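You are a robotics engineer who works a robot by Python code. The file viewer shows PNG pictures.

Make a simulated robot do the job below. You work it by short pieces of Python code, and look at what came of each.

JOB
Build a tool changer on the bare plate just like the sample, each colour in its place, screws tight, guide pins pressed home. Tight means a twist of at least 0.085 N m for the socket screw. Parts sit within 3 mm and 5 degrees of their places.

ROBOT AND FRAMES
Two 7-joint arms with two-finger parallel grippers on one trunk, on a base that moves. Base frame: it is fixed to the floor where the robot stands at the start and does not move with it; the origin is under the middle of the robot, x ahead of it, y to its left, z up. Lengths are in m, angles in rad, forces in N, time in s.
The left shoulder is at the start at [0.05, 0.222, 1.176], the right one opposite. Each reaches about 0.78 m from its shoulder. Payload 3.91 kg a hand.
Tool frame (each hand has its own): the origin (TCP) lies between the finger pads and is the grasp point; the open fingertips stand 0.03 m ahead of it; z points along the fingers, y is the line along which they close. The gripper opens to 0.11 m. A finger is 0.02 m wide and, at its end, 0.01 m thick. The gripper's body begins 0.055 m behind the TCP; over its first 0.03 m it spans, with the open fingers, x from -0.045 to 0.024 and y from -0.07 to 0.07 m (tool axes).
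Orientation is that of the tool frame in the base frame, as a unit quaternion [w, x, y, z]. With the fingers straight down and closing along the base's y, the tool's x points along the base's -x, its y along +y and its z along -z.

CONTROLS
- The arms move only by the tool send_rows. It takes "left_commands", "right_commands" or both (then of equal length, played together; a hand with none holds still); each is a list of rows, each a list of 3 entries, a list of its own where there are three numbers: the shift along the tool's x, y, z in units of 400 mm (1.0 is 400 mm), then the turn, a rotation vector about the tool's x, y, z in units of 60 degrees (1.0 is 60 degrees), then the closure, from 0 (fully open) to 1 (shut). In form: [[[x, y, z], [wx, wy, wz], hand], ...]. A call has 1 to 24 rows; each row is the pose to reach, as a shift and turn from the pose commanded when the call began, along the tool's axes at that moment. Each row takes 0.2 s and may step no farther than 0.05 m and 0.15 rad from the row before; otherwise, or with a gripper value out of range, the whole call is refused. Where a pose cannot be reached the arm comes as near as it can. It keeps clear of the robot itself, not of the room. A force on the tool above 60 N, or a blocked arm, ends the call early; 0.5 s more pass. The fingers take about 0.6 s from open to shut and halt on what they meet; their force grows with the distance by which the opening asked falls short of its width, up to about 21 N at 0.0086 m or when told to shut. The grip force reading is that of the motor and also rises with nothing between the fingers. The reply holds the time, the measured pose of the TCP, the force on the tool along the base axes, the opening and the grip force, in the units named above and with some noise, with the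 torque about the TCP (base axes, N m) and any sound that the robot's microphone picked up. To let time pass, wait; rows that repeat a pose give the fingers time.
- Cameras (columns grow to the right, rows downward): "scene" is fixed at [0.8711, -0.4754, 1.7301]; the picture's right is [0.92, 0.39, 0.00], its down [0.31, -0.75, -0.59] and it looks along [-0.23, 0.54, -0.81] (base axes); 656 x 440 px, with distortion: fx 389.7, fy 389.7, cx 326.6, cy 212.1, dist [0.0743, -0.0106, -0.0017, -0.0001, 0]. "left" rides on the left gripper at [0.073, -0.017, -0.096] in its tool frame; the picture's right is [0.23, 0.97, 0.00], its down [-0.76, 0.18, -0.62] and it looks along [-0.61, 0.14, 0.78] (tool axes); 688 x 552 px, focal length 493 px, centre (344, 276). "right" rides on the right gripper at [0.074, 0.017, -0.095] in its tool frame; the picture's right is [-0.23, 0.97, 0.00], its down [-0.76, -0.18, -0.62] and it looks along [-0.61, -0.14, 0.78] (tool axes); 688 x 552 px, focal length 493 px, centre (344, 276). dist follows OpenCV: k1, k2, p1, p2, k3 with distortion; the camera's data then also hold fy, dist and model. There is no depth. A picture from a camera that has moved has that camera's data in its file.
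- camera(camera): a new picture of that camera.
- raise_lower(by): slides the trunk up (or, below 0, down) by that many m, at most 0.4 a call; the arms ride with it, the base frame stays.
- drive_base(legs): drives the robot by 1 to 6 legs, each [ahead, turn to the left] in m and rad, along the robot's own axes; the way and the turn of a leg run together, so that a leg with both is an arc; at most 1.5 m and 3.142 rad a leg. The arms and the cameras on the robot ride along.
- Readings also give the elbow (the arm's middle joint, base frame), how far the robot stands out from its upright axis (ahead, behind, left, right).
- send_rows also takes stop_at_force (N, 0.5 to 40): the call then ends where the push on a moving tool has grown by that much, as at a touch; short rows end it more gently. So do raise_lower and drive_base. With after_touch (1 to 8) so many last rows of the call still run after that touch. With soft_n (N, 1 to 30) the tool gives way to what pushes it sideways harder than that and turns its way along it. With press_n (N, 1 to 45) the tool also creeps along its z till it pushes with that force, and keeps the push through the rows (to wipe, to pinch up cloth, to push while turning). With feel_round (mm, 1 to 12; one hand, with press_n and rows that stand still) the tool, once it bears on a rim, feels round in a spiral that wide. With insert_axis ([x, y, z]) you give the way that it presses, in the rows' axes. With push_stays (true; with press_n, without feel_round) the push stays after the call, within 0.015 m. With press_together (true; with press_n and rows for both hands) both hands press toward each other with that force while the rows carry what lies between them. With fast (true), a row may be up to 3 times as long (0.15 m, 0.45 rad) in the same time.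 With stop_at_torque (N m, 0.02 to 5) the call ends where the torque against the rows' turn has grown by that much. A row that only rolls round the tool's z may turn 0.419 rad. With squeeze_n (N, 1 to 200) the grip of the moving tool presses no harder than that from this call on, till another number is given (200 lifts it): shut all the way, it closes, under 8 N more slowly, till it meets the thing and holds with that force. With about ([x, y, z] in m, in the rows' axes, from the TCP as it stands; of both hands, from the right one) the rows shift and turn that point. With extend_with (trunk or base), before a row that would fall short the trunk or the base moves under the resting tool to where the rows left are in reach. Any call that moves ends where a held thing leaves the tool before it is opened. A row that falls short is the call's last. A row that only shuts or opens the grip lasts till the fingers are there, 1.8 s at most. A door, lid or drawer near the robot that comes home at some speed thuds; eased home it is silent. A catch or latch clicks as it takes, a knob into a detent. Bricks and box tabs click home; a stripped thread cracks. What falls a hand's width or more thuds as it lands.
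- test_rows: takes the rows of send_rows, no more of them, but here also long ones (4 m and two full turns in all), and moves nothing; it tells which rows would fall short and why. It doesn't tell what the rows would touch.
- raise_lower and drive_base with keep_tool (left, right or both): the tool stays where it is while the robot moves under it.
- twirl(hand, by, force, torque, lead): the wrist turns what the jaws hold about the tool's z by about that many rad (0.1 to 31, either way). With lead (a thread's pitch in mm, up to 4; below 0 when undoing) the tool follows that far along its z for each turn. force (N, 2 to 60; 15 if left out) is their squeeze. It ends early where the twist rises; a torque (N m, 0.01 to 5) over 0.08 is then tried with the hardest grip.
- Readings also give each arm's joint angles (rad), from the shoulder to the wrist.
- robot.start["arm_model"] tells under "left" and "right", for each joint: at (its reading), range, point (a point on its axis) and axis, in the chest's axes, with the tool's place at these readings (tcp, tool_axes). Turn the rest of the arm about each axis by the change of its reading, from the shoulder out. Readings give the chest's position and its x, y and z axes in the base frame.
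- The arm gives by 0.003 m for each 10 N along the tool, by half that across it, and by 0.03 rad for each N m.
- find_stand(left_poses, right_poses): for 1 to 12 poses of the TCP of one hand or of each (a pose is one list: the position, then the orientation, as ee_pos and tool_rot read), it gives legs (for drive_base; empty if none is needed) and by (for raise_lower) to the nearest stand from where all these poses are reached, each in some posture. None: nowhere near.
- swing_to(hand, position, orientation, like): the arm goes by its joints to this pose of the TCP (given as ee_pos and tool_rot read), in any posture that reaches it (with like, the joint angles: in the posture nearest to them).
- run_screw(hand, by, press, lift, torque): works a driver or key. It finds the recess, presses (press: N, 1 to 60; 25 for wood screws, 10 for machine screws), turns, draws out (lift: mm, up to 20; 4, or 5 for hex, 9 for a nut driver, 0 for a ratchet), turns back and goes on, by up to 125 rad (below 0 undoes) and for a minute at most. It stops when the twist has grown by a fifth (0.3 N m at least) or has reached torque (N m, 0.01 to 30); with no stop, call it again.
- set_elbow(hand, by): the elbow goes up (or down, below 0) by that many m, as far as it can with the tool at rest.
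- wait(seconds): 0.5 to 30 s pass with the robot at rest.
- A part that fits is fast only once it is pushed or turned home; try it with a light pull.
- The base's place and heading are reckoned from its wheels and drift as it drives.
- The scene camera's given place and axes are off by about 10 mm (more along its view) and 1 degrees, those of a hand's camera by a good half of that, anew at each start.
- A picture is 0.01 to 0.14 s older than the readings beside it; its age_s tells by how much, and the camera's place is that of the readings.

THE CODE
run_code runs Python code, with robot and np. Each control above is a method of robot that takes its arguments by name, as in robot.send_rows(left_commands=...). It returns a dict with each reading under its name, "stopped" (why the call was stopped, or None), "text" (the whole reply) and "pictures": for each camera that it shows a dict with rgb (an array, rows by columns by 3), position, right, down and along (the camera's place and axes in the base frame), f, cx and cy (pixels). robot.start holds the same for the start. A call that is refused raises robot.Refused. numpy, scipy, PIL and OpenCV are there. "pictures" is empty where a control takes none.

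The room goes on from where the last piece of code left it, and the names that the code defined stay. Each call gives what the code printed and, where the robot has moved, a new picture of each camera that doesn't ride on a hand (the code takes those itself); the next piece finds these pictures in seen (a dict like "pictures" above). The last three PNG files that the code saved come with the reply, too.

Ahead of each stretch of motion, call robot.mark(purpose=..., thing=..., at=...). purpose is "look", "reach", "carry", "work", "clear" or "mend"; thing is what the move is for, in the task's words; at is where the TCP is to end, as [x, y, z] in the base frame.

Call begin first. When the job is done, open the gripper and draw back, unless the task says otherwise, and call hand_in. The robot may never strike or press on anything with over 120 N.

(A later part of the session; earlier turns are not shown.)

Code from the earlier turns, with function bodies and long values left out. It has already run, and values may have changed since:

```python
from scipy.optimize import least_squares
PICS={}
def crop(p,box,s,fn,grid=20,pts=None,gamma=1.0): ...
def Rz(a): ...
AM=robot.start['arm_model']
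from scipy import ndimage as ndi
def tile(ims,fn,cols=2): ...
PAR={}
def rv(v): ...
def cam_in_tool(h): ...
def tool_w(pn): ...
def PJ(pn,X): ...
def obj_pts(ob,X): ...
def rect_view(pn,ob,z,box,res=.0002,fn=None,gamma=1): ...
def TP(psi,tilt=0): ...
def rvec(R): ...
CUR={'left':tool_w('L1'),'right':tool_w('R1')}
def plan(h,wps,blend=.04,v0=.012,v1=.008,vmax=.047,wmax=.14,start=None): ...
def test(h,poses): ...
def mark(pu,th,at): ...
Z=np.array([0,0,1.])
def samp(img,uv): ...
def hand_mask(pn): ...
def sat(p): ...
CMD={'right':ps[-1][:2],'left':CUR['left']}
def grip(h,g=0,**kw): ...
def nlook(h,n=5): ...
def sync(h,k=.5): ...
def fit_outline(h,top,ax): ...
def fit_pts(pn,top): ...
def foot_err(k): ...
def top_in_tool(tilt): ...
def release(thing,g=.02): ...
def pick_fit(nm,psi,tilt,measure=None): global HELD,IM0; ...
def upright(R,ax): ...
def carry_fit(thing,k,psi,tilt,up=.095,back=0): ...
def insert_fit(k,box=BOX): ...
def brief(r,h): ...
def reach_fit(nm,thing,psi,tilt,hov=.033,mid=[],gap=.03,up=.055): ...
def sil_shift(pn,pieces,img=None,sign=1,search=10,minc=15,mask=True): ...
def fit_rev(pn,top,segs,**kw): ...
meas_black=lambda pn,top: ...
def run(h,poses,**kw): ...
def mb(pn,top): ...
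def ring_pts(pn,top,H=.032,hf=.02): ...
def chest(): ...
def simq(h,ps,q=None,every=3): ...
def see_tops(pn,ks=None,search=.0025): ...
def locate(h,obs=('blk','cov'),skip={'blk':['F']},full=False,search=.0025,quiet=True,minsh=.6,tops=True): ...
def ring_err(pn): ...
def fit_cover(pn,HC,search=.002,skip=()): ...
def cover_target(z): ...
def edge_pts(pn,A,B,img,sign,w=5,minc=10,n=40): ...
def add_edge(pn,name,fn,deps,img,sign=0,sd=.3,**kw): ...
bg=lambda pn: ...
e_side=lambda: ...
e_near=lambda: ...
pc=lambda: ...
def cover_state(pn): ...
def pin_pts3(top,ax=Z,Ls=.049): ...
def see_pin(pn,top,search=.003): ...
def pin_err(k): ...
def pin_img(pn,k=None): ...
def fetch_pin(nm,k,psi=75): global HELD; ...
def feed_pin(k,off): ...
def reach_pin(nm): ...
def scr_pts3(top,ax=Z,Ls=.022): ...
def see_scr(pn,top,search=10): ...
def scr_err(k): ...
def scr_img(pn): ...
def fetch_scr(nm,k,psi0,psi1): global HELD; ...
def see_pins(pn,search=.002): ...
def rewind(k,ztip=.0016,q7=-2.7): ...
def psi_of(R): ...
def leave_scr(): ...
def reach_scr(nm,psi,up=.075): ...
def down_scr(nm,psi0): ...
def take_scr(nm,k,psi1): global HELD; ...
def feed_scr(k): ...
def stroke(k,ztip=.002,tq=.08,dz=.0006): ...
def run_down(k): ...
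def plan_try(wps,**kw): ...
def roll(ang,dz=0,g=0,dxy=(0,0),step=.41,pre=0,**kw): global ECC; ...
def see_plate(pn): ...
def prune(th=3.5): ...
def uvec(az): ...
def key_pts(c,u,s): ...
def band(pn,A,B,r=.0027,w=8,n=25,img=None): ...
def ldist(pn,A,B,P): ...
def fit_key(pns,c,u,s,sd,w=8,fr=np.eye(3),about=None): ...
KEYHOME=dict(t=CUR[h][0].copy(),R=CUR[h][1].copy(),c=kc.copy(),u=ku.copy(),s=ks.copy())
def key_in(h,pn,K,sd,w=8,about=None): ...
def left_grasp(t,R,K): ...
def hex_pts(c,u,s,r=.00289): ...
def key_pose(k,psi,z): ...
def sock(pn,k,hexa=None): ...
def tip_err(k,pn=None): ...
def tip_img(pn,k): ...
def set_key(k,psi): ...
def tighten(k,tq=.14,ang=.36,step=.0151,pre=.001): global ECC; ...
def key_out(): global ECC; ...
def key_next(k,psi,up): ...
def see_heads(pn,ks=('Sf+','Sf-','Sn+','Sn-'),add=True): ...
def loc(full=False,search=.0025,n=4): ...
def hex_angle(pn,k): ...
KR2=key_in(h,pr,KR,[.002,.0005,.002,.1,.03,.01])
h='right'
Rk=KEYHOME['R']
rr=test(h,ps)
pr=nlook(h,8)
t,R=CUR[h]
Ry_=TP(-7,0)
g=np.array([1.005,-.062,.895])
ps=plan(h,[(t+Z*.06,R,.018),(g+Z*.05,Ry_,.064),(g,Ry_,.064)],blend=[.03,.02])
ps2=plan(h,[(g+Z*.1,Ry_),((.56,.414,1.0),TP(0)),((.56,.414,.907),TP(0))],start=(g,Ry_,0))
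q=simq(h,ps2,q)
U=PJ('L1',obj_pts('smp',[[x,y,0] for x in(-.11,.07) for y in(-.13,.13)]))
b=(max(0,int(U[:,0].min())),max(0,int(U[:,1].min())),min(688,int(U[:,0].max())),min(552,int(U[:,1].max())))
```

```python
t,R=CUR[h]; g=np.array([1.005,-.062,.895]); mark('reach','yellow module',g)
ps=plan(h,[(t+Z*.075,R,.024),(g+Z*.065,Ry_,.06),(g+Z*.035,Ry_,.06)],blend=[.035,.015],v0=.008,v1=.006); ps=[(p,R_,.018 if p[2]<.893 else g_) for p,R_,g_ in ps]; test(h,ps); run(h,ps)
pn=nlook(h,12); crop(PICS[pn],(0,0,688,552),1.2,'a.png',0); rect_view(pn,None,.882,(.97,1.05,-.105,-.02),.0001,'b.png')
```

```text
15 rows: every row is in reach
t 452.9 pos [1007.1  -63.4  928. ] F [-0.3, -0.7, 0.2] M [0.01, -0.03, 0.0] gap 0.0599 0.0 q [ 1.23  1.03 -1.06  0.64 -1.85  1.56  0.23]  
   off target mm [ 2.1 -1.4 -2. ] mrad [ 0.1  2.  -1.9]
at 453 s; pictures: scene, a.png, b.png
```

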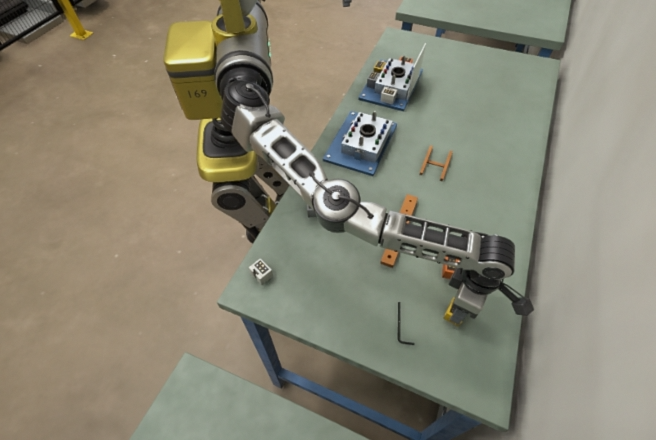

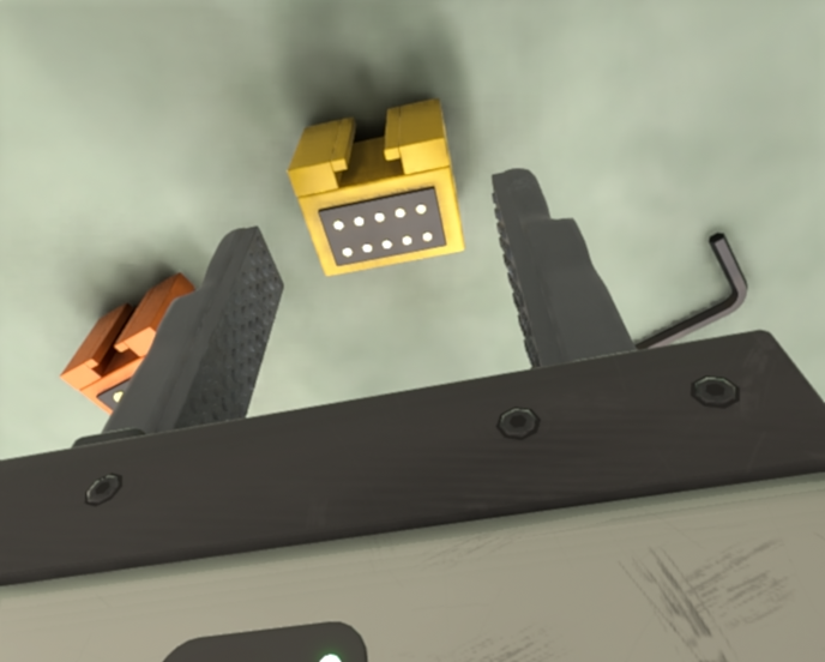

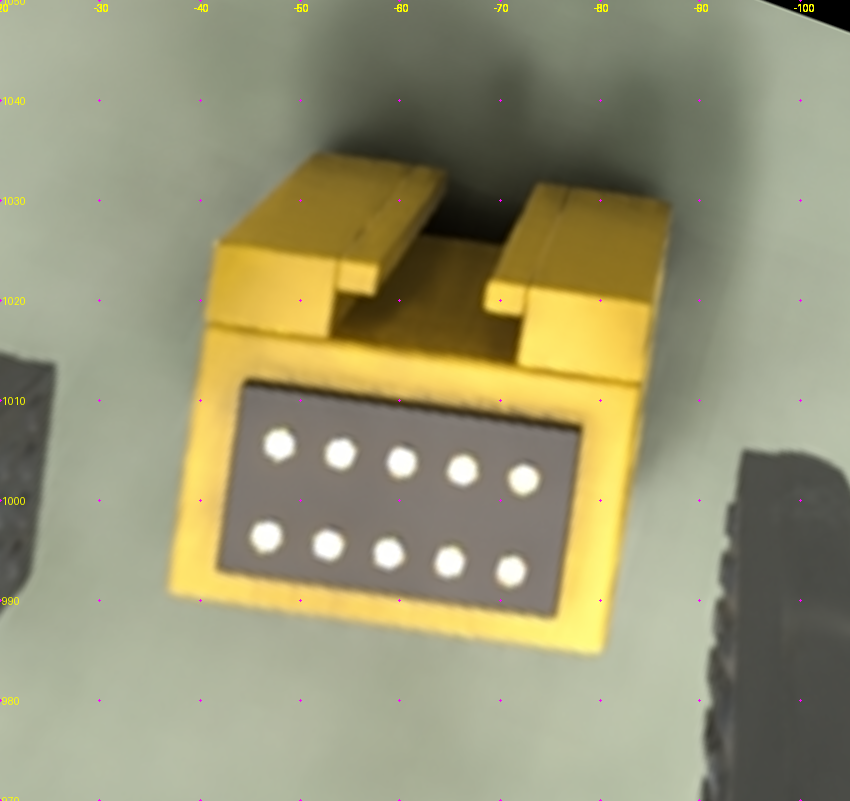

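```python
MD=np.array([.044,.0353,.032,.019,.011,.003,.008])  # W,D,H,slot,neck,lip,slot depth
def mod_edges(d):
    W,D,H,S,N,L,SDp=d; w=W/2; E={}
    E['back']=([-D,-w,0],[-D,w,0]); E['sb']=([-SDp,-S/2,0],[-SDp,S/2,0])
    for s,k in((1,'+'),(-1,'-')):
        E['side'+k]=([-D,s*w,0],[0,s*w,0]); E['front'+k]=([0,s*N/2,0],[0,s*w,0]); E['bot'+k]=([0,s*N/2,-H],[0,s*w,-H])
        E['vert'+k]=([0,s*w,0],[0,s*w,-H]); E['vn'+k]=([0,s*N/2,-.004],[0,s*N/2,-H]); E['sw'+k]=([-SDp,s*S/2,0],[-L,s*S/2,0]); E['lip'+k]=([-L,s*N/2,0],[-L,s*S/2,0]); E['ln'+k]=([-L,s*N/2,0],[0,s*N/2,0])
    return {k:np.array(v,float) for k,v in E.items()}
def cedge(pn,A,B,w,minc=8,n=None,usemask=True):
    U2=PJ(pn,[A,B]); Lp=np.linalg.norm(U2[1]-U2[0]); 
    if Lp<5: return np.zeros((0,2))
    m=min(.3,2.5/Lp); n=n or int(np.clip(Lp/3,3,20)); U=PJ(pn,A+(B-A)*np.linspace(m,1-m,n)[:,None]); d=(U2[1]-U2[0])/Lp; N=np.array([-d[1],d[0]]); s=np.linspace(-w-1,w+1,int(20*(w+1))+1)
    uv=U[:,None]+N*s[None,:,None]; im=PICS[pn]['rgbf']
    dv=np.sqrt(sum(ndi.gaussian_filter1d(samp(im[...,c],uv),6,axis=1,order=1,mode='nearest')**2 for c in range(3))); k=dv.argmax(1)
    ok=(k>8)&(k<len(s)-9)&(dv.max(1)*30>minc)&(uv.min((1,2))>1)&(uv[...,0].max(1)<686)
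    if usemask: ok&=samp(hand_mask(pn),uv).min(1)>.9
    return (U+N*s[k][:,None])[ok]
def fit_mod(pn,c,R,sd,dims=False,ws=(5,2.5,1.5),skip=(),fr=None,about=None,verb=False):
    fr=R if fr is None else fr; about=c if about is None else about
    sd=np.r_[sd,[1e-6,.002,.003,.002,.002,.002,.002] if dims else [1e-7]*7]; v=np.zeros(13)
    def pose(v): Q=rv(fr@v[3:6]); return about+Q@(c-about)+fr@v[:3],Q@R,MD+v[6:]
    for w in ws:
        cc,RR,d=pose(v); D={k:cedge(pn,*(cc+e@RR.T),w) for k,e in mod_edges(d).items() if not k.startswith(tuple(skip)) and (w<3 or k[:2] not in('sw','li','ln','vn'))}
        def res(v):
            cc,RR,d=pose(v); E=mod_edges(d); return {k:ldist(pn,*(cc+E[k]@RR.T),P) for k,P in D.items() if len(P)}
        sol=least_squares(lambda x:np.r_[np.concatenate(list(res(x*sd).values()))/.35,x],v/sd,loss='soft_l1' if w>2 else 'cauchy'); v=sol.x*sd
    rs=res(v); print('fit_mod n',sum(map(len,rs.values())),'med',np.median(abs(np.concatenate(list(rs.values())))).round(2),'change',(1000*v[:6]).round(2), (1000*pose(v)[2]).round(2) if dims else '')
    if verb: print({k:(len(x),float(np.median(x).round(2))) for k,x in rs.items()})
    return pose(v)
def mod_pts(c,R,d=None): return np.vstack([np.linspace(*(c+e@R.T),max(2,int(np.linalg.norm(e[1]-e[0])/.004))) for e in mod_edges(MD if d is None else d).values()])
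def mod_img(pn,c,R,s=4,fn=None,gamma=.8,extra=None):
    U=PJ(pn,mod_pts(c,R)); b=(max(0,int(U[:,0].min())-25),max(0,int(U[:,1].min())-35),int(U[:,0].max())+25,int(U[:,1].max())+15)
    return crop(PICS[pn],b,s,fn,0,pts=U if extra is None else np.vstack([U,PJ(pn,extra)]),gamma=gamma)
PY=pn
c,Rm,d=fit_mod(pn,np.array([1.0227,-.0633,.882]),Rz(-7.8),[.005,.005,.003,.004,.004,.1],dims=True,verb=True); print(c,psi_of(Rm)); mod_img(pn,c,Rm,5,'a.png')
```

```text
fit_mod n 205 med 0.12 change [-0.22  0.11 -0.55 -3.04 -0.82 -1.36] [44.   35.55 34.35 19.18 11.06  2.98  8.16]
{'back': (20, -0.0), 'sb': (18, 0.01), 'side+': (20, -0.03), 'front+': (16, -0.0), 'bot+': (14, 0.02), 'vert+': (13, 0.19), 'vn+': (10, -0.35), 'sw+': (4, 0.05), 'lip+': (4, 0.03), 'ln+': (3, -0.03), 'side-': (20, 0.12), 'front-': (17, 0.04), 'bot-': (14, 0.01), 'vert-': (10, 0.35), 'vn-': (10, -0.21), 'sw-': (5, -0.06), 'lip-': (4, 0.03), 'ln-': (3, -0.08)}
[ 1.0225 -0.0632  0.8814] -7.878069673575325
at 453 s; pictures: a.png
```

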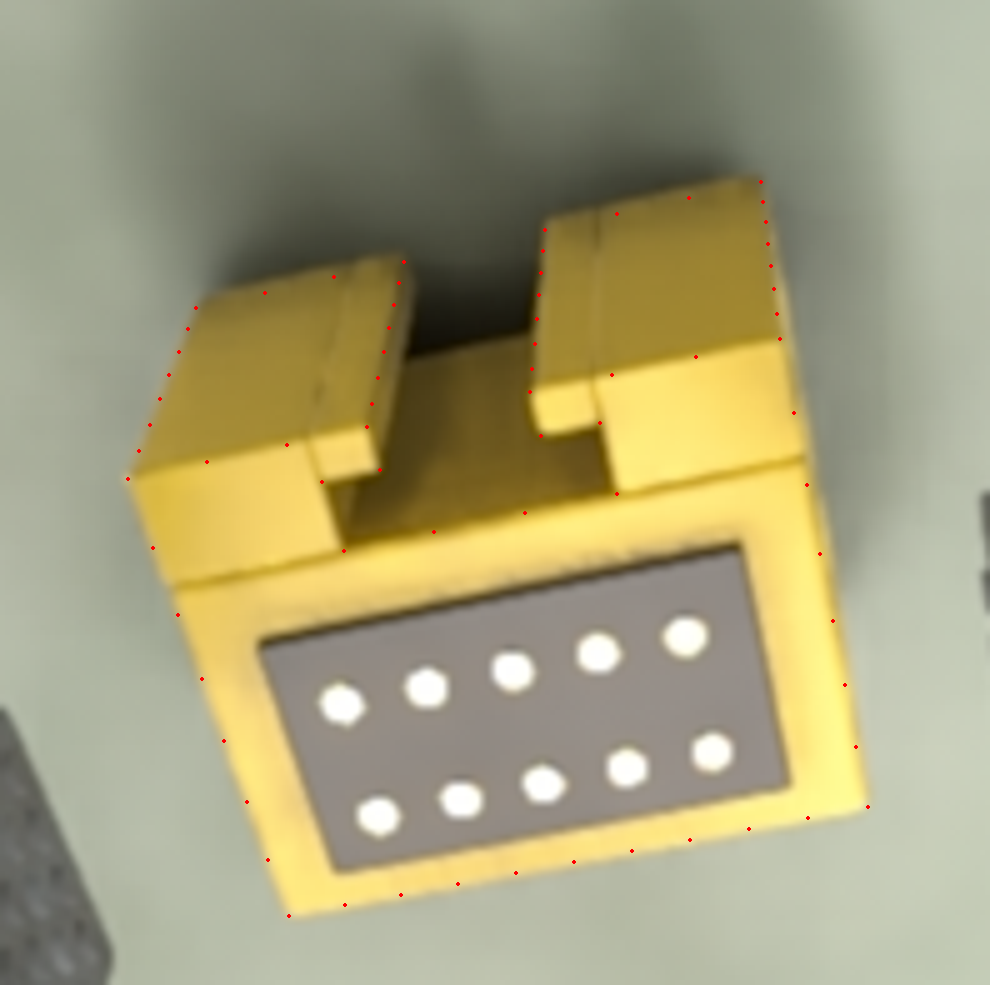

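```python
MD=d.copy()
def grab_mod(name,c,Rm):
    R=TP(psi_of(Rm)); g=c+Rm[:,0]*-.0185+Z*.012; mark('reach',name,g)
    run(h,plan(h,[(g+Z*.018,R),(g,R)],blend=[.008],v0=.008,v1=.005)); r=grip(h,0); return r
def in_hand(pn,c,Rm,sd=(.002,.001,.002,.01,.03,.01),**kw):
    t,R=tool_w(pn); c2,R2,_=fit_mod(pn,t+R@c,R@Rm,sd,**kw); M=(R.T@(c2-t),R.T@R2); print('in hand',(1000*M[0]).round(2),'rot',(1000*rvec(np.diag([1.,-1,-1])@M[1])).round(1)); return M
M0=(np.array([.0185,0,.012]),np.diag([1.,-1,-1]))
r=grab_mod('yellow module',c,Rm)
pn=nlook(h,10); MH=in_hand(pn,*M0,verb=True,skip=('side',)); t,R=tool_w(pn); mod_img(pn,t+R@MH[0],R@MH[1],4,'a.png')
```

```text
t 454.1 pos [1003.8  -61.7  891.8] F [0.0, -0.1, -0.1] M [-0.01, 0.0, 0.03] gap 0.0599 0.0 q [ 1.16  1.   -1.06  0.6  -1.82  1.48  0.23]  
   off target mm [-0.4 -1.1 -1.6] mrad [ 4.  -0.3  1.4]
t 455.0 pos [1003.7  -61.9  891.9] F [0.7, -1.1, -0.2] M [0.02, 0.01, 0.01] gap 0.0431 21.2 q [ 1.16  1.   -1.06  0.6  -1.82  1.48  0.23]  ['right_mean force: [0.06, 0.07, -0.12]']
   off target mm [-0.1 -0.2  0.1] mrad [0. 0. 0.]
fit_mod n 155 med 0.27 change [ -0.45  -0.07   1.92  11.37  -4.08 -12.36] 
{'back': (18, 0.02), 'sb': (20, -1.01), 'front+': (9, 0.53), 'bot+': (16, -0.1), 'vert+': (14, 0.01), 'vn+': (8, -0.38), 'sw+': (2, 1.88), 'lip+': (4, 0.29), 'ln+': (2, 1.67), 'front-': (18, 0.41), 'bot-': (17, -0.09), 'vert-': (13, 1.82), 'vn-': (8, -0.07), 'lip-': (5, -0.3), 'ln-': (1, 1.18)}
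in hand [18.05  0.07 10.08] rot [ 11.4  -4.1 -12.4]
at 455 s; pictures: scene, a.png
```

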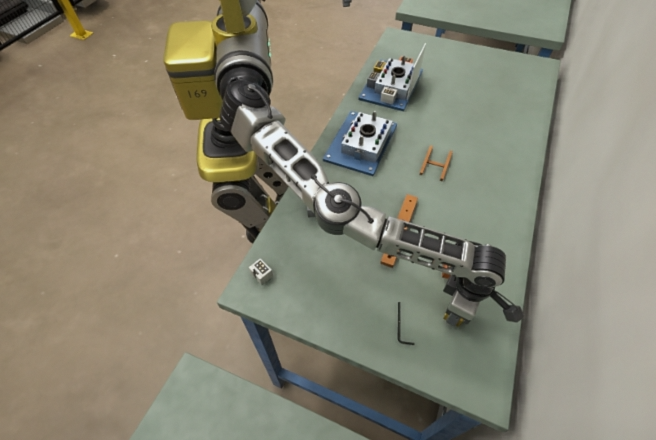

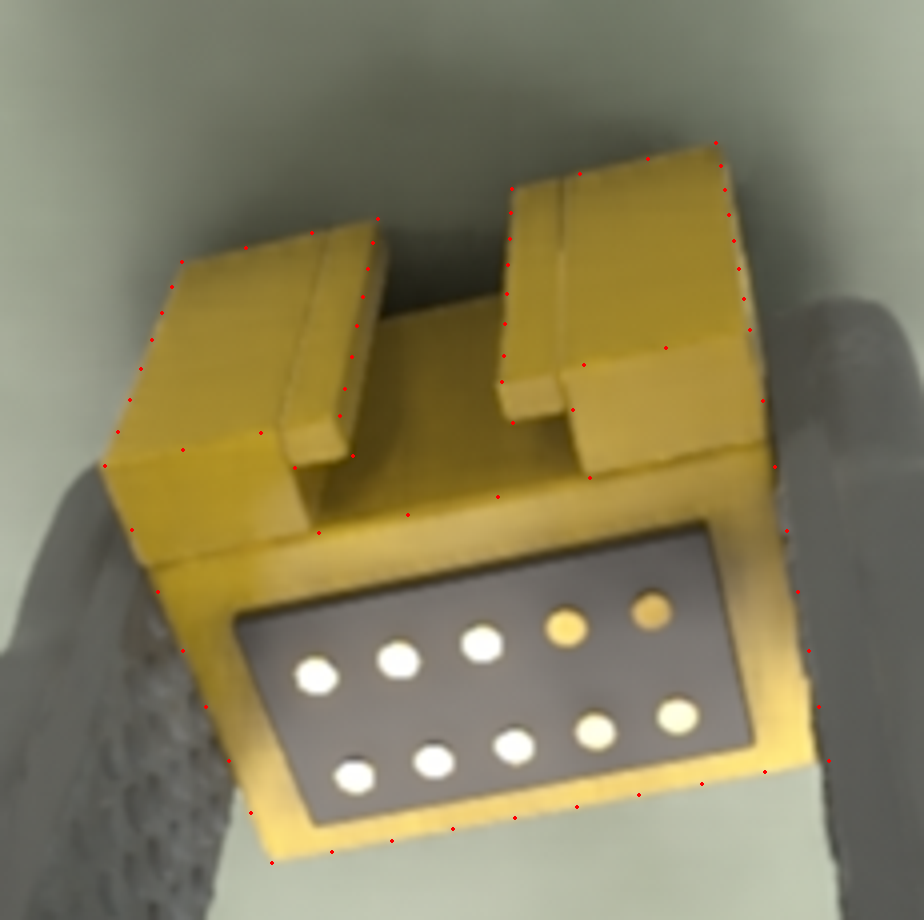

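```python
def free_mask(pn):
    p=PICS[pn]; old=hand_mask(pn); p['mask']=np.ones_like(old); return old
def in_hand(pn,c,Rm,sd=(.002,.001,.002,.01,.03,.01),**kw):
    old=free_mask(pn)
    t,R=tool_w(pn); c2,R2,d=fit_mod(pn,t+R@c,R@Rm,sd,**kw); PICS[pn]['mask']=old; M=(R.T@(c2-t),R.T@R2); print('in hand',(1000*M[0]).round(2),'rot',(1000*rvec(np.diag([1.,-1,-1])@M[1])).round(1)); return M
MH=in_hand(pn,*MH,verb=True); MH=in_hand(pn,*MH,verb=True);  in_hand(pn,*MH,verb=True,dims=True); t,R=tool_w(pn); mod_img(pn,t+R@MH[0],R@MH[1],4,'a.png'); print(t+R@MH[0],c)
```

```text
fit_mod n 226 med 0.28 change [ -0.13   0.38  -0.05 -11.66  -3.26   5.38] 
{'back': (20, 0.04), 'sb': (20, -0.67), 'side+': (20, 0.55), 'front+': (19, 0.17), 'bot+': (16, -0.1), 'vert+': (18, -0.1), 'vn+': (14, -0.35), 'sw+': (5, -0.39), 'lip+': (4, 0.58), 'ln+': (3, -0.27), 'side-': (17, -0.94), 'front-': (20, 0.04), 'bot-': (17, -0.01), 'vert-': (6, 0.83), 'vn-': (14, 0.19), 'sw-': (5, 0.22), 'lip-': (5, -0.7), 'ln-': (3, -0.17)}
in hand [17.93 -0.31 10.13] rot [-0.3 -7.3 -7. ]
fit_mod n 225 med 0.28 change [ 0.01 -0.    0.01 -0.15  0.09  0.06] 
{'back': (20, 0.04), 'sb': (20, -0.67), 'side+': (20, 0.55), 'front+': (19, 0.16), 'bot+': (16, -0.09), 'vert+': (18, -0.11), 'vn+': (14, -0.35), 'sw+': (5, -0.36), 'lip+': (4, 0.58), 'ln+': (3, -0.23), 'side-': (16, -0.98), 'front-': (20, 0.04), 'bot-': (17, -0.01), 'vert-': (6, 0.83), 'vn-': (14, 0.18), 'sw-': (5, 0.16), 'lip-': (5, -0.7), 'ln-': (3, -0.13)}
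in hand [17.94 -0.31 10.12] rot [-0.5 -7.2 -7. ]
fit_mod n 227 med 0.19 change [  0.04   0.05   0.11  -8.76 -14.03   4.41] [44.   35.88 33.04 19.36 11.19  2.8   8.49]
{'back': (20, -0.0), 'sb': (20, 0.19), 'side+': (20, 0.01), 'front+': (19, 0.25), 'bot+': (16, 0.02), 'vert+': (18, 0.06), 'vn+': (14, -0.07), 'sw+': (6, -0.02), 'lip+': (4, -0.05), 'ln+': (3, 0.14), 'side-': (14, -1.0), 'front-': (20, 0.01), 'bot-': (17, 0.01), 'vert-': (8, 1.11), 'vn-': (14, -0.09), 'sw-': (6, -0.03), 'lip-': (5, -0.02), 'ln-': (3, -0.19)}
in hand [17.98 -0.36 10.01] rot [ -9.3 -21.2  -2.6]
[ 1.0222 -0.0635  0.8817] [ 1.0225 -0.0632  0.8814]
at 455 s; pictures: a.png
```

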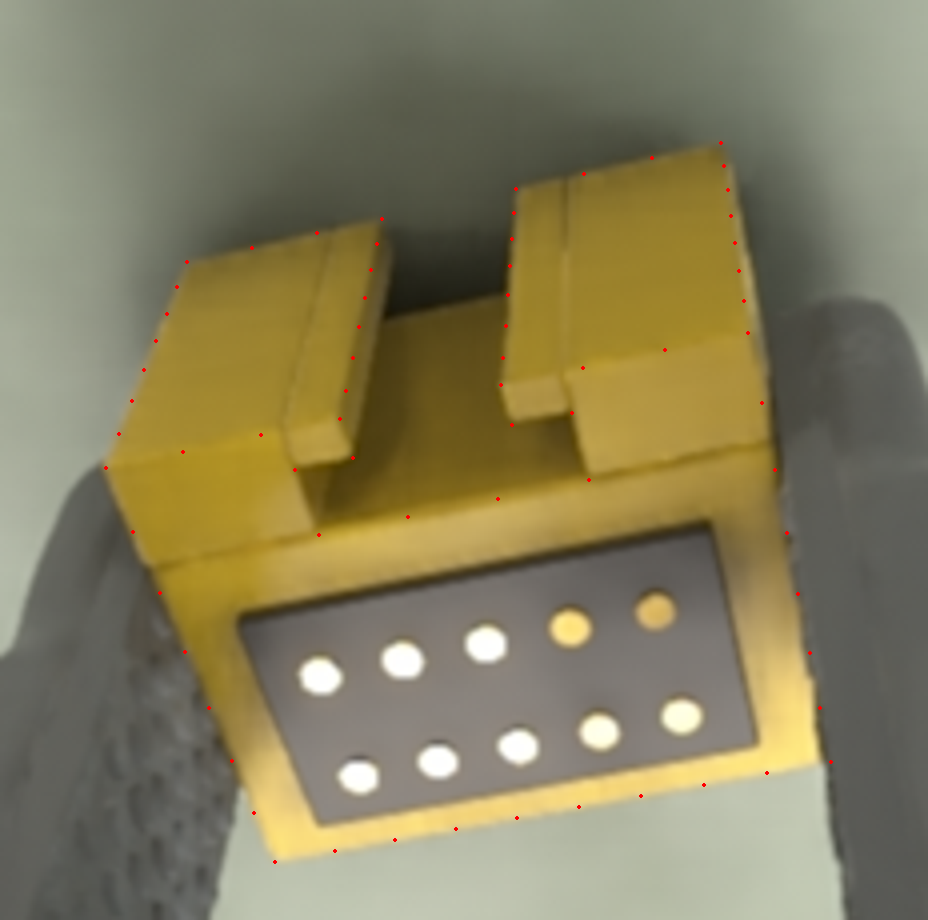

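```python
RAIL={'yellow':([-.055,.034],0),'grey':([-.055,-.034],0),'white':([0,-.075],90),'orange':([0,.075],-90)}
def rail_frame(k):
    xy,a=RAIL[k]; return obj_pts('blk',[[*xy,0]])[0],Rz(a+np.degrees(PAR['blk'][3]))
def mod_pose(k,z,out=.0008):
    """TCP pose for the module's bottom front edge at height z above the block's top"""
    c,Rr=rail_frame(k); R=Rr@MH[1].T; return c-Rr[:,0]*out+Z*z-R@(MH[0]+MH[1]@np.array([0,0,-MD[2]])),R
MH=(MH[0],np.diag([1.,-1,-1])@rv([0,-.004,-.003]))
CUR[h]=CMD[h]; t,R0_=CUR[h]; g,R=mod_pose('yellow',.013,.002); mark('carry','yellow module',g-Z*.047)
ps=plan(h,[(t+[-.01,0,.09],R0_),(np.r_[g[:2],1.015],R),(g,R)],blend=[.06,.03],v0=.006,v1=.006); rr=test(h,ps); assert 'every row' in rr['text']
print([ (p.round(3)) for p,_,_ in ps[-10:]])
run(h,ps); pn=loc(n=10)
crop(PICS[pn],(0,0,688,420),1.5,'a.png',0); rect_view(pn,'blk',0,(-.085,-.035,0,.068),.00007,'b.png',gamma=.8)
```

```text
22 rows: every row is in reach
[array([0.72 , 0.236, 1.004]), array([0.689, 0.27 , 1.006]), array([0.658, 0.304, 1.008]), array([0.626, 0.338, 1.01 ]), array([0.596, 0.371, 1.012]), array([0.571, 0.398, 1.013]), array([0.558, 0.412, 0.994]), array([0.558, 0.413, 0.973]), array([0.558, 0.413, 0.959]), array([0.558, 0.413, 0.953])]
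t 459.7 pos [560.2 411.4 951.7] F [0.0, -0.5, -0.4] M [0.02, 0.04, 0.02] gap 0.0431 20.6 q [ 1.43  0.18 -1.55  1.88 -1.7   1.61  2.22]  
   off target mm [ 2.4 -1.6 -1.6] mrad [-2.  -0.  -0.4]
R172 3 tops 1 edges 1 heads rms max 0.8 | true-cmd [ 2.64 -0.2  -1.73] [-1.8 -0.1 -0.7]
at 460 s; pictures: scene, a.png, b.png
```

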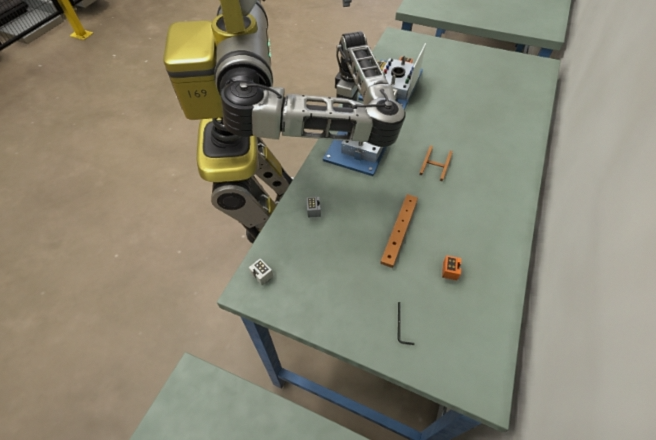

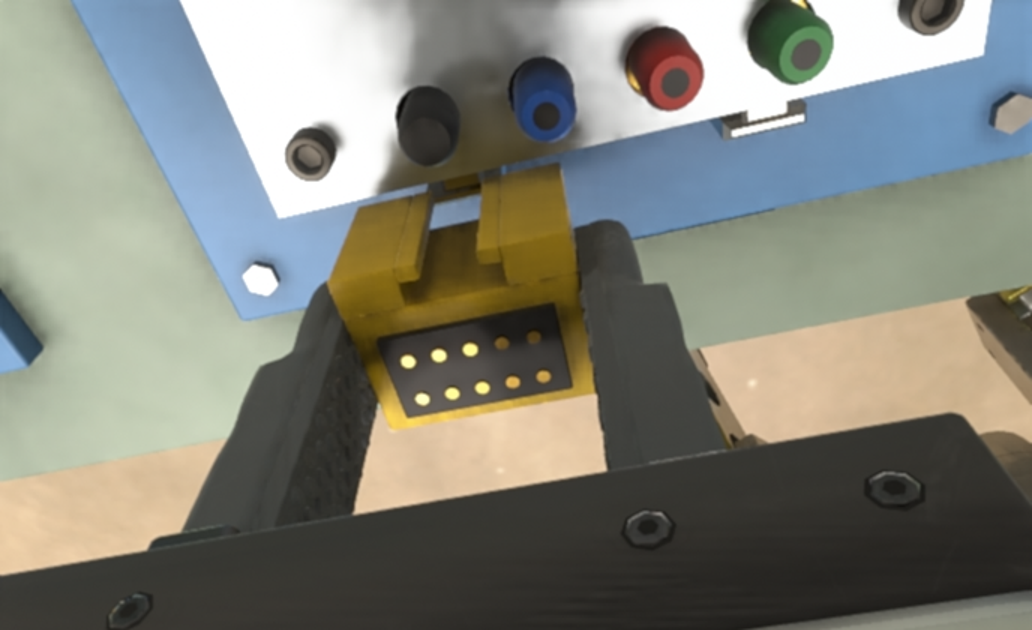

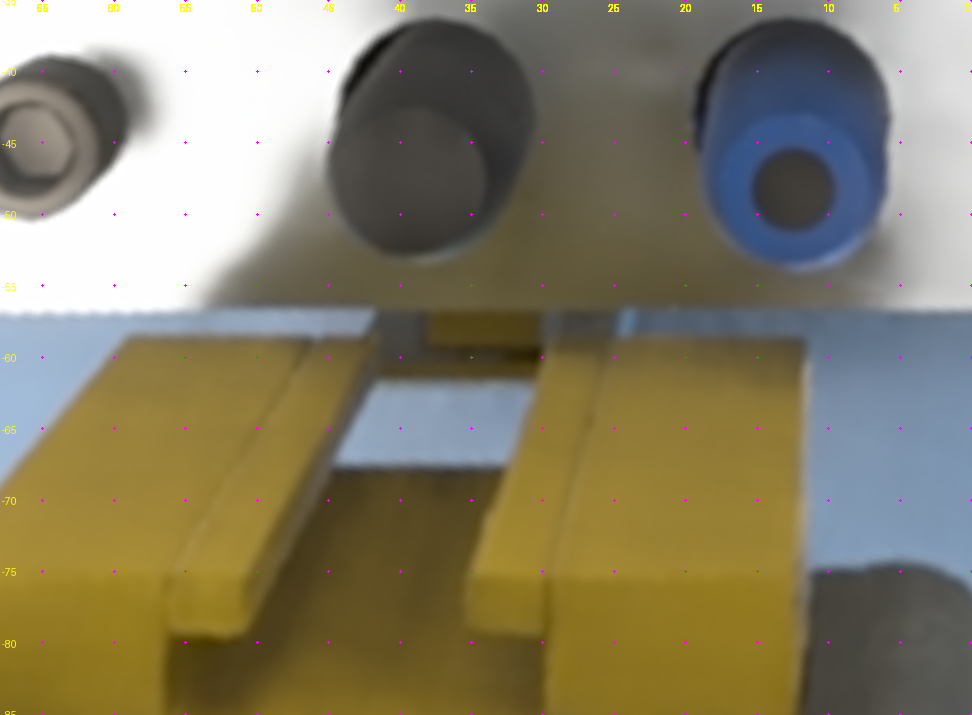

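```python
PYH=pn
M2=in_hand(pn,*MH,sd=(.001,.001,.002,.004,.02,.005),verb=True,skip=('side-','vert-'))
t,R=tool_w(pn)
def mod_err(k,M=None,pn=None):
    M=M or MH; t,R=CUR[h] if pn is None else tool_w(pn); c,Rr=rail_frame(k); e=Rr.T@(t+R@(M[0]+M[1]@np.array([0,0,-MD[2]]))-c); print('bottom front in rail frame',(1000*e).round(2),'rot',(1000*rvec(Rr.T@R@M[1])).round(1)); return e
mod_err('yellow'); mod_err('yellow',M2); print(PAR['cov2'],PAR['blk'])
tile([rect_view(pn,'blk',.006,(-.075,-.045,-.08,.08),.00014,None,.8),rect_view(pn,'blk',0,(-.075,-.045,-.08,.08),.00014,None,.8),rect_view(pn,'blk',-.003,(-.07,-.05,-.05,-.018),.00005,None,.8)],'a.png',1)
```

```text
fit_mod n 201 med 0.26 change [-0.12  0.15 -0.68  0.76  4.85 -2.47] 
{'back': (20, 0.0), 'sb': (20, 1.14), 'side+': (20, 0.24), 'front+': (18, -0.67), 'bot+': (16, -0.05), 'vert+': (18, -0.04), 'vn+': (14, -0.33), 'sw+': (5, -0.69), 'lip+': (4, -0.14), 'ln+': (3, -0.89), 'front-': (20, 0.19), 'bot-': (17, 0.07), 'vn-': (13, 0.81), 'sw-': (5, 0.32), 'lip-': (5, -0.4), 'ln-': (3, 0.02)}
in hand [17.83 -0.46 10.8 ] rot [ 0.8  0.9 -5.5]
bottom front in rail frame [ 0.64 -0.31 11.27] rot [-1.8 -0.1 -0.7]
bottom front in rail frame [ 0.36 -0.13 10.6 ] rot [-1.   4.8 -3.2]
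[0.6334 0.38   0.9018 0.007 ] [0.6329 0.3799 0.8958 0.0074]
at 460 s; pictures: a.png
```

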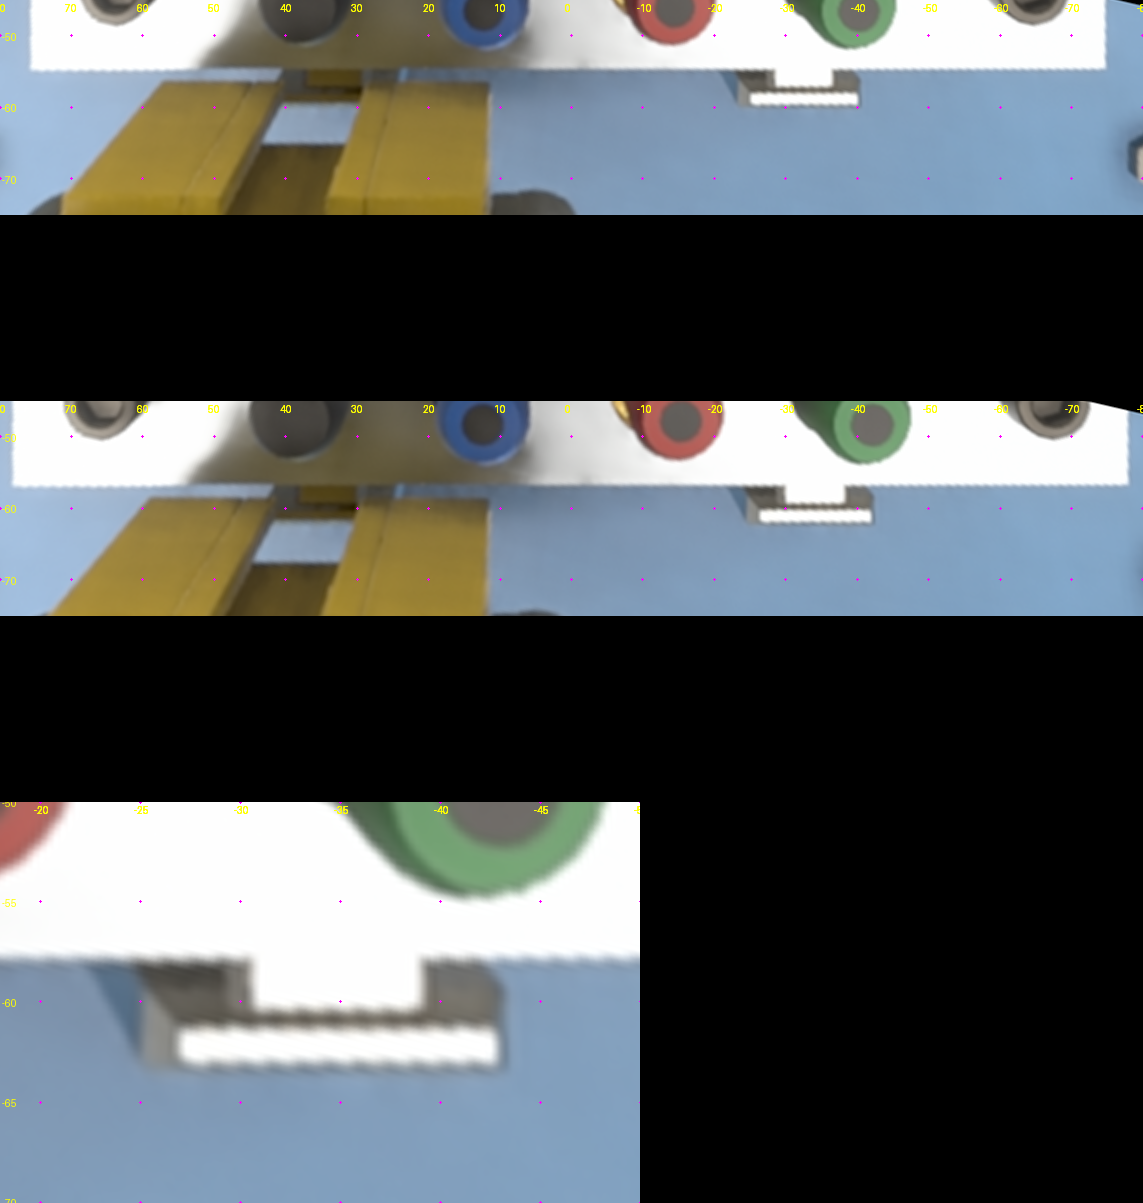

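```python
MH=((MH[0]+M2[0])/2,MH[1])
def mod_down(k,z,out,step=.0025,F=2.5,trimrot=False):
    t,R=CUR[h]; g,Rg=mod_pose(k,z,out)
    if not trimrot: g=g+Rg@(MH[0]+MH[1]@np.array([0,0,-MD[2]]))-R@(MH[0]+MH[1]@np.array([0,0,-MD[2]])); Rg=R
    n=int(np.ceil((t[2]-g[2])/step)); return run(h,[(np.r_[g[:2],zz],Rg,0) for zz in np.linspace(t[2],g[2],n+1)[1:]],stop_at_force=F)
sync(h,.6); mod_down('yellow',.002,.0013); pn=loc(n=8); mod_err('yellow'); rect_view(pn,'blk',0,(-.085,-.035,0,.068),.00008,'b.png',gamma=.7)
```

```text
t 461.2 pos [560.  412.5 945. ] F [0.2, -0.2, 0.3] M [0.05, -0.02, 0.02] gap 0.0431 20.6 q [ 1.42  0.18 -1.56  1.88 -1.72  1.6   2.23] stopped in row 4 (right hand): the force on the tool changed by as much as was asked; the commanded pose now l 
   off target mm [ 1.5 -0.4  2.3] mrad [-0.9 -2.   0.1]
R173 3 tops 1 edges 1 heads rms max 0.7 | true-cmd [ 1.12 -0.36 -0.19] [-0.5 -1.1 -0.3]
bottom front in rail frame [-0.13 -0.4   4.17] rot [-1.6 -1.1 -0.7]
at 461 s; pictures: scene, b.png
```

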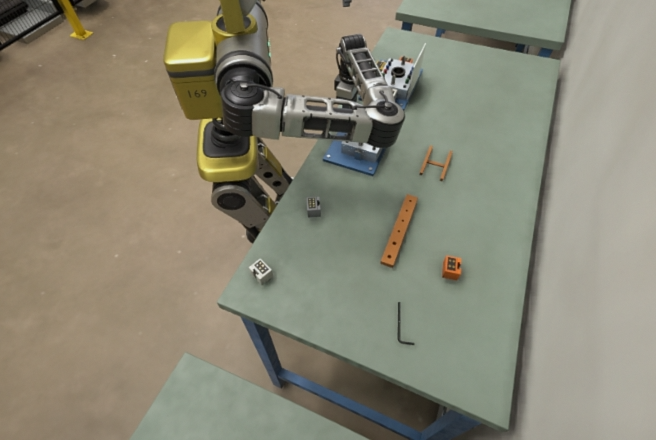

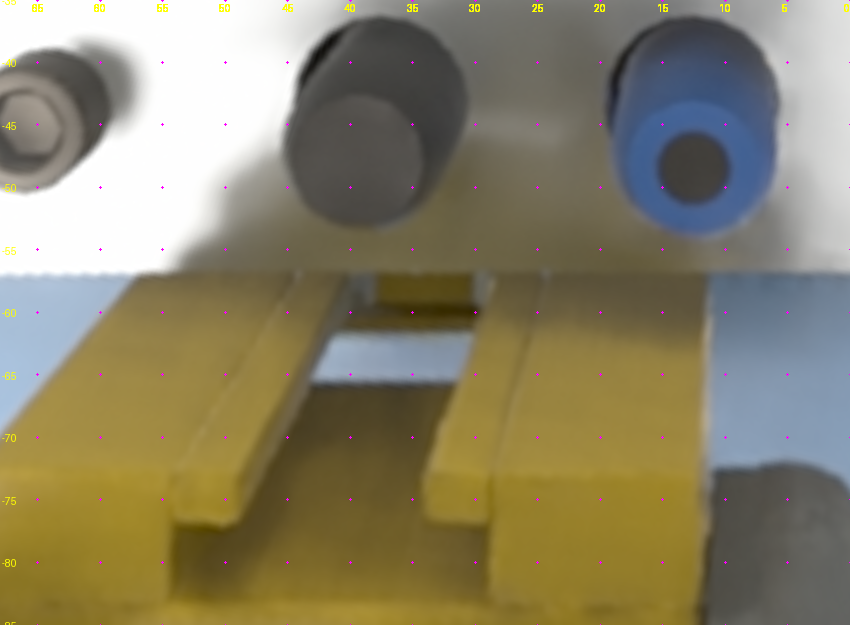

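```python
sync(h,.6); r=mod_down('yellow',-.0355,.0008,step=.003,F=5); pn=loc(n=8); mod_err('yellow'); crop(PICS[pn],(150,0,500,320),2.5,'b.png',0,gamma=.8)
```

```text
t 462.2 pos [559.9 412.6 944.9] F [0.3, -0.2, 0.8] M [0.04, -0.02, 0.0] gap 0.0431 20.8 q [ 1.42  0.18 -1.56  1.88 -1.72  1.6   2.23] stopped in row 3 (right hand): the force on the tool changed by as much as was asked; the commanded pose now l 
   off target mm [ 0.9 -0.4 39.8] mrad [ 1.4 -1.3  0.2]
R174 3 tops 1 edges 1 heads rms max 0.7 | true-cmd [ 0.56 -0.3  -0.12] [ 1.  -0.5 -0.1]
bottom front in rail frame [-0.21 -0.26  4.14] rot [-0.4 -1.2 -0.7]
at 462 s; pictures: scene, b.png
```

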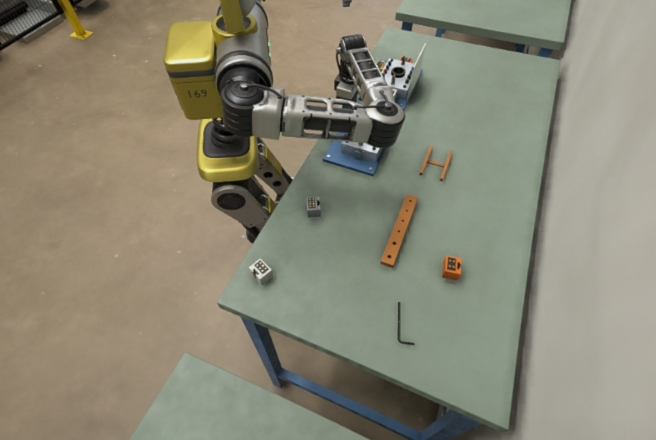

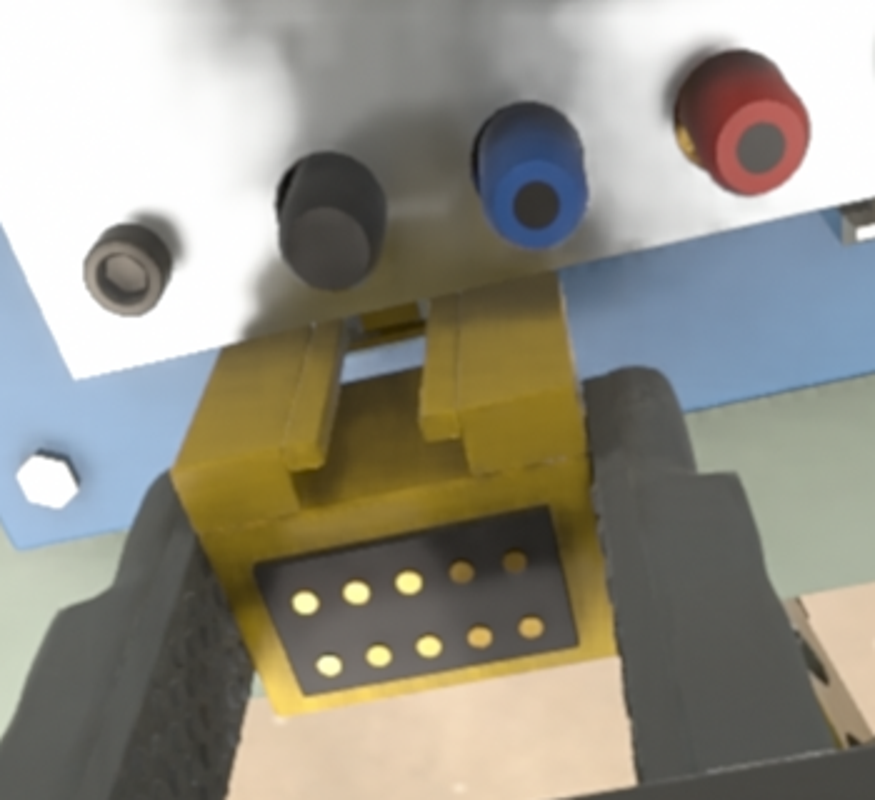

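```python
MD=MD*.987; tc=cam_in_tool('right')[0]; MH=(tc+(MH[0]-tc)*.987,MH[1]); mod_err('yellow')
M2=in_hand(pn,*MH,sd=(.001,.001,.001,.004,.02,.005),verb=False,skip=('side-','vert-','bot')); mod_err('yellow',M2)
t,R=CUR[h]; g,Rg=mod_pose('yellow',.006,.0009); g=np.r_[g[:2],t[2]]
r=run(h,[(g+Z*z,Rg,0) for z in(.0005,0,-.002,-.004)],stop_at_force=3); pn=loc(n=8); mod_err('yellow'); crop(PICS[pn],(150,0,500,320),2.5,'b.png',0,gamma=.8)
```

```text
bottom front in rail frame [ 0.5  -0.58  6.14] rot [-0.4 -1.2 -0.7]
fit_mod n 165 med 0.37 change [ 0.23 -0.04  0.15 -5.34  1.6  -1.03] 
in hand [18.83 -0.03  8.75] rot [-5.3 -2.4 -4. ]
bottom front in rail frame [ 0.68 -0.8   6.29] rot [-5.7  0.4 -1.7]
t 463.4 pos [558.1 413.9 941.5] F [-0.3, -0.6, -1.4] M [-0.02, 0.0, 0.02] gap 0.0431 21.1 q [ 1.41  0.18 -1.57  1.88 -1.73  1.59  2.23]  
   off target mm [-0.1  0.7  0.7] mrad [-2.  -0.  -0.4]
R175 3 tops 1 edges 1 heads rms max 0.7 | true-cmd [ 0.66 -0.61  0.62] [-1.4 -1.3 -0.8]
bottom front in rail frame [-0.78 -0.43  2.87] rot [-2.4 -0.8 -0.8]
at 463 s; pictures: scene, b.png
```

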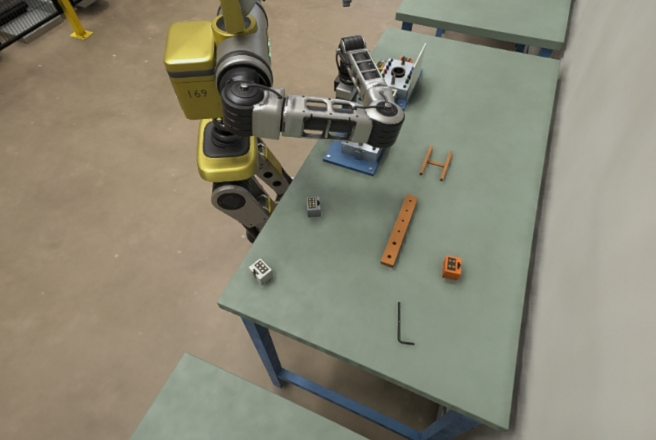

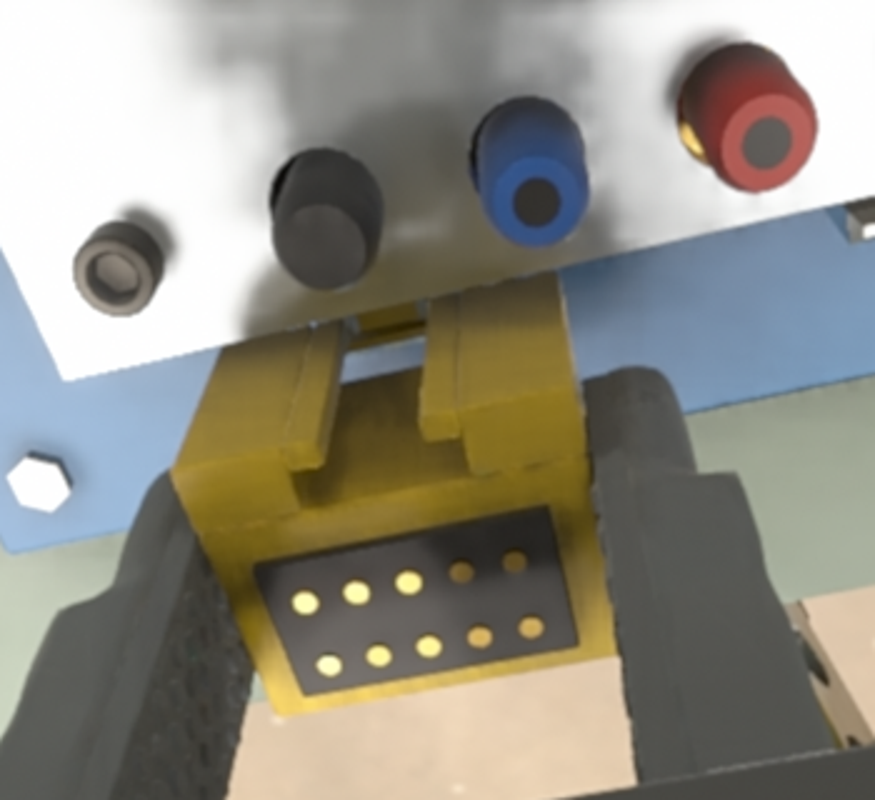

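```python
sync(h,.7); r=mod_down('yellow',-.0355,.0007,step=.003,F=5); pn=loc(n=8); mod_err('yellow'); crop(PICS[pn],(150,0,500,320),2.5,'b.png',0,gamma=.8)
```

```text
t 466.7 pos [557.9 412.8 905.5] F [0.3, -0.5, -0.2] M [0.02, 0.0, 0.04] gap 0.0431 21.1 q [ 1.35  0.18 -1.63  1.85 -1.8   1.54  2.22] stopped in row 13 (right hand): the force on the tool changed by as much as was asked; the commanded pose now  
   off target mm [-0.5 -0.5  2.3] mrad [ 0.  -1.6  0.2]
R176 3 tops 1 edges 1 heads rms max 1.0 | true-cmd [ 0.32 -0.32 -0.82] [ 0.  -1.  -0.2]
bottom front in rail frame [ -0.34  -0.32 -33.96] rot [-2.  -1.4 -0.7]
at 467 s; pictures: scene, b.png
```

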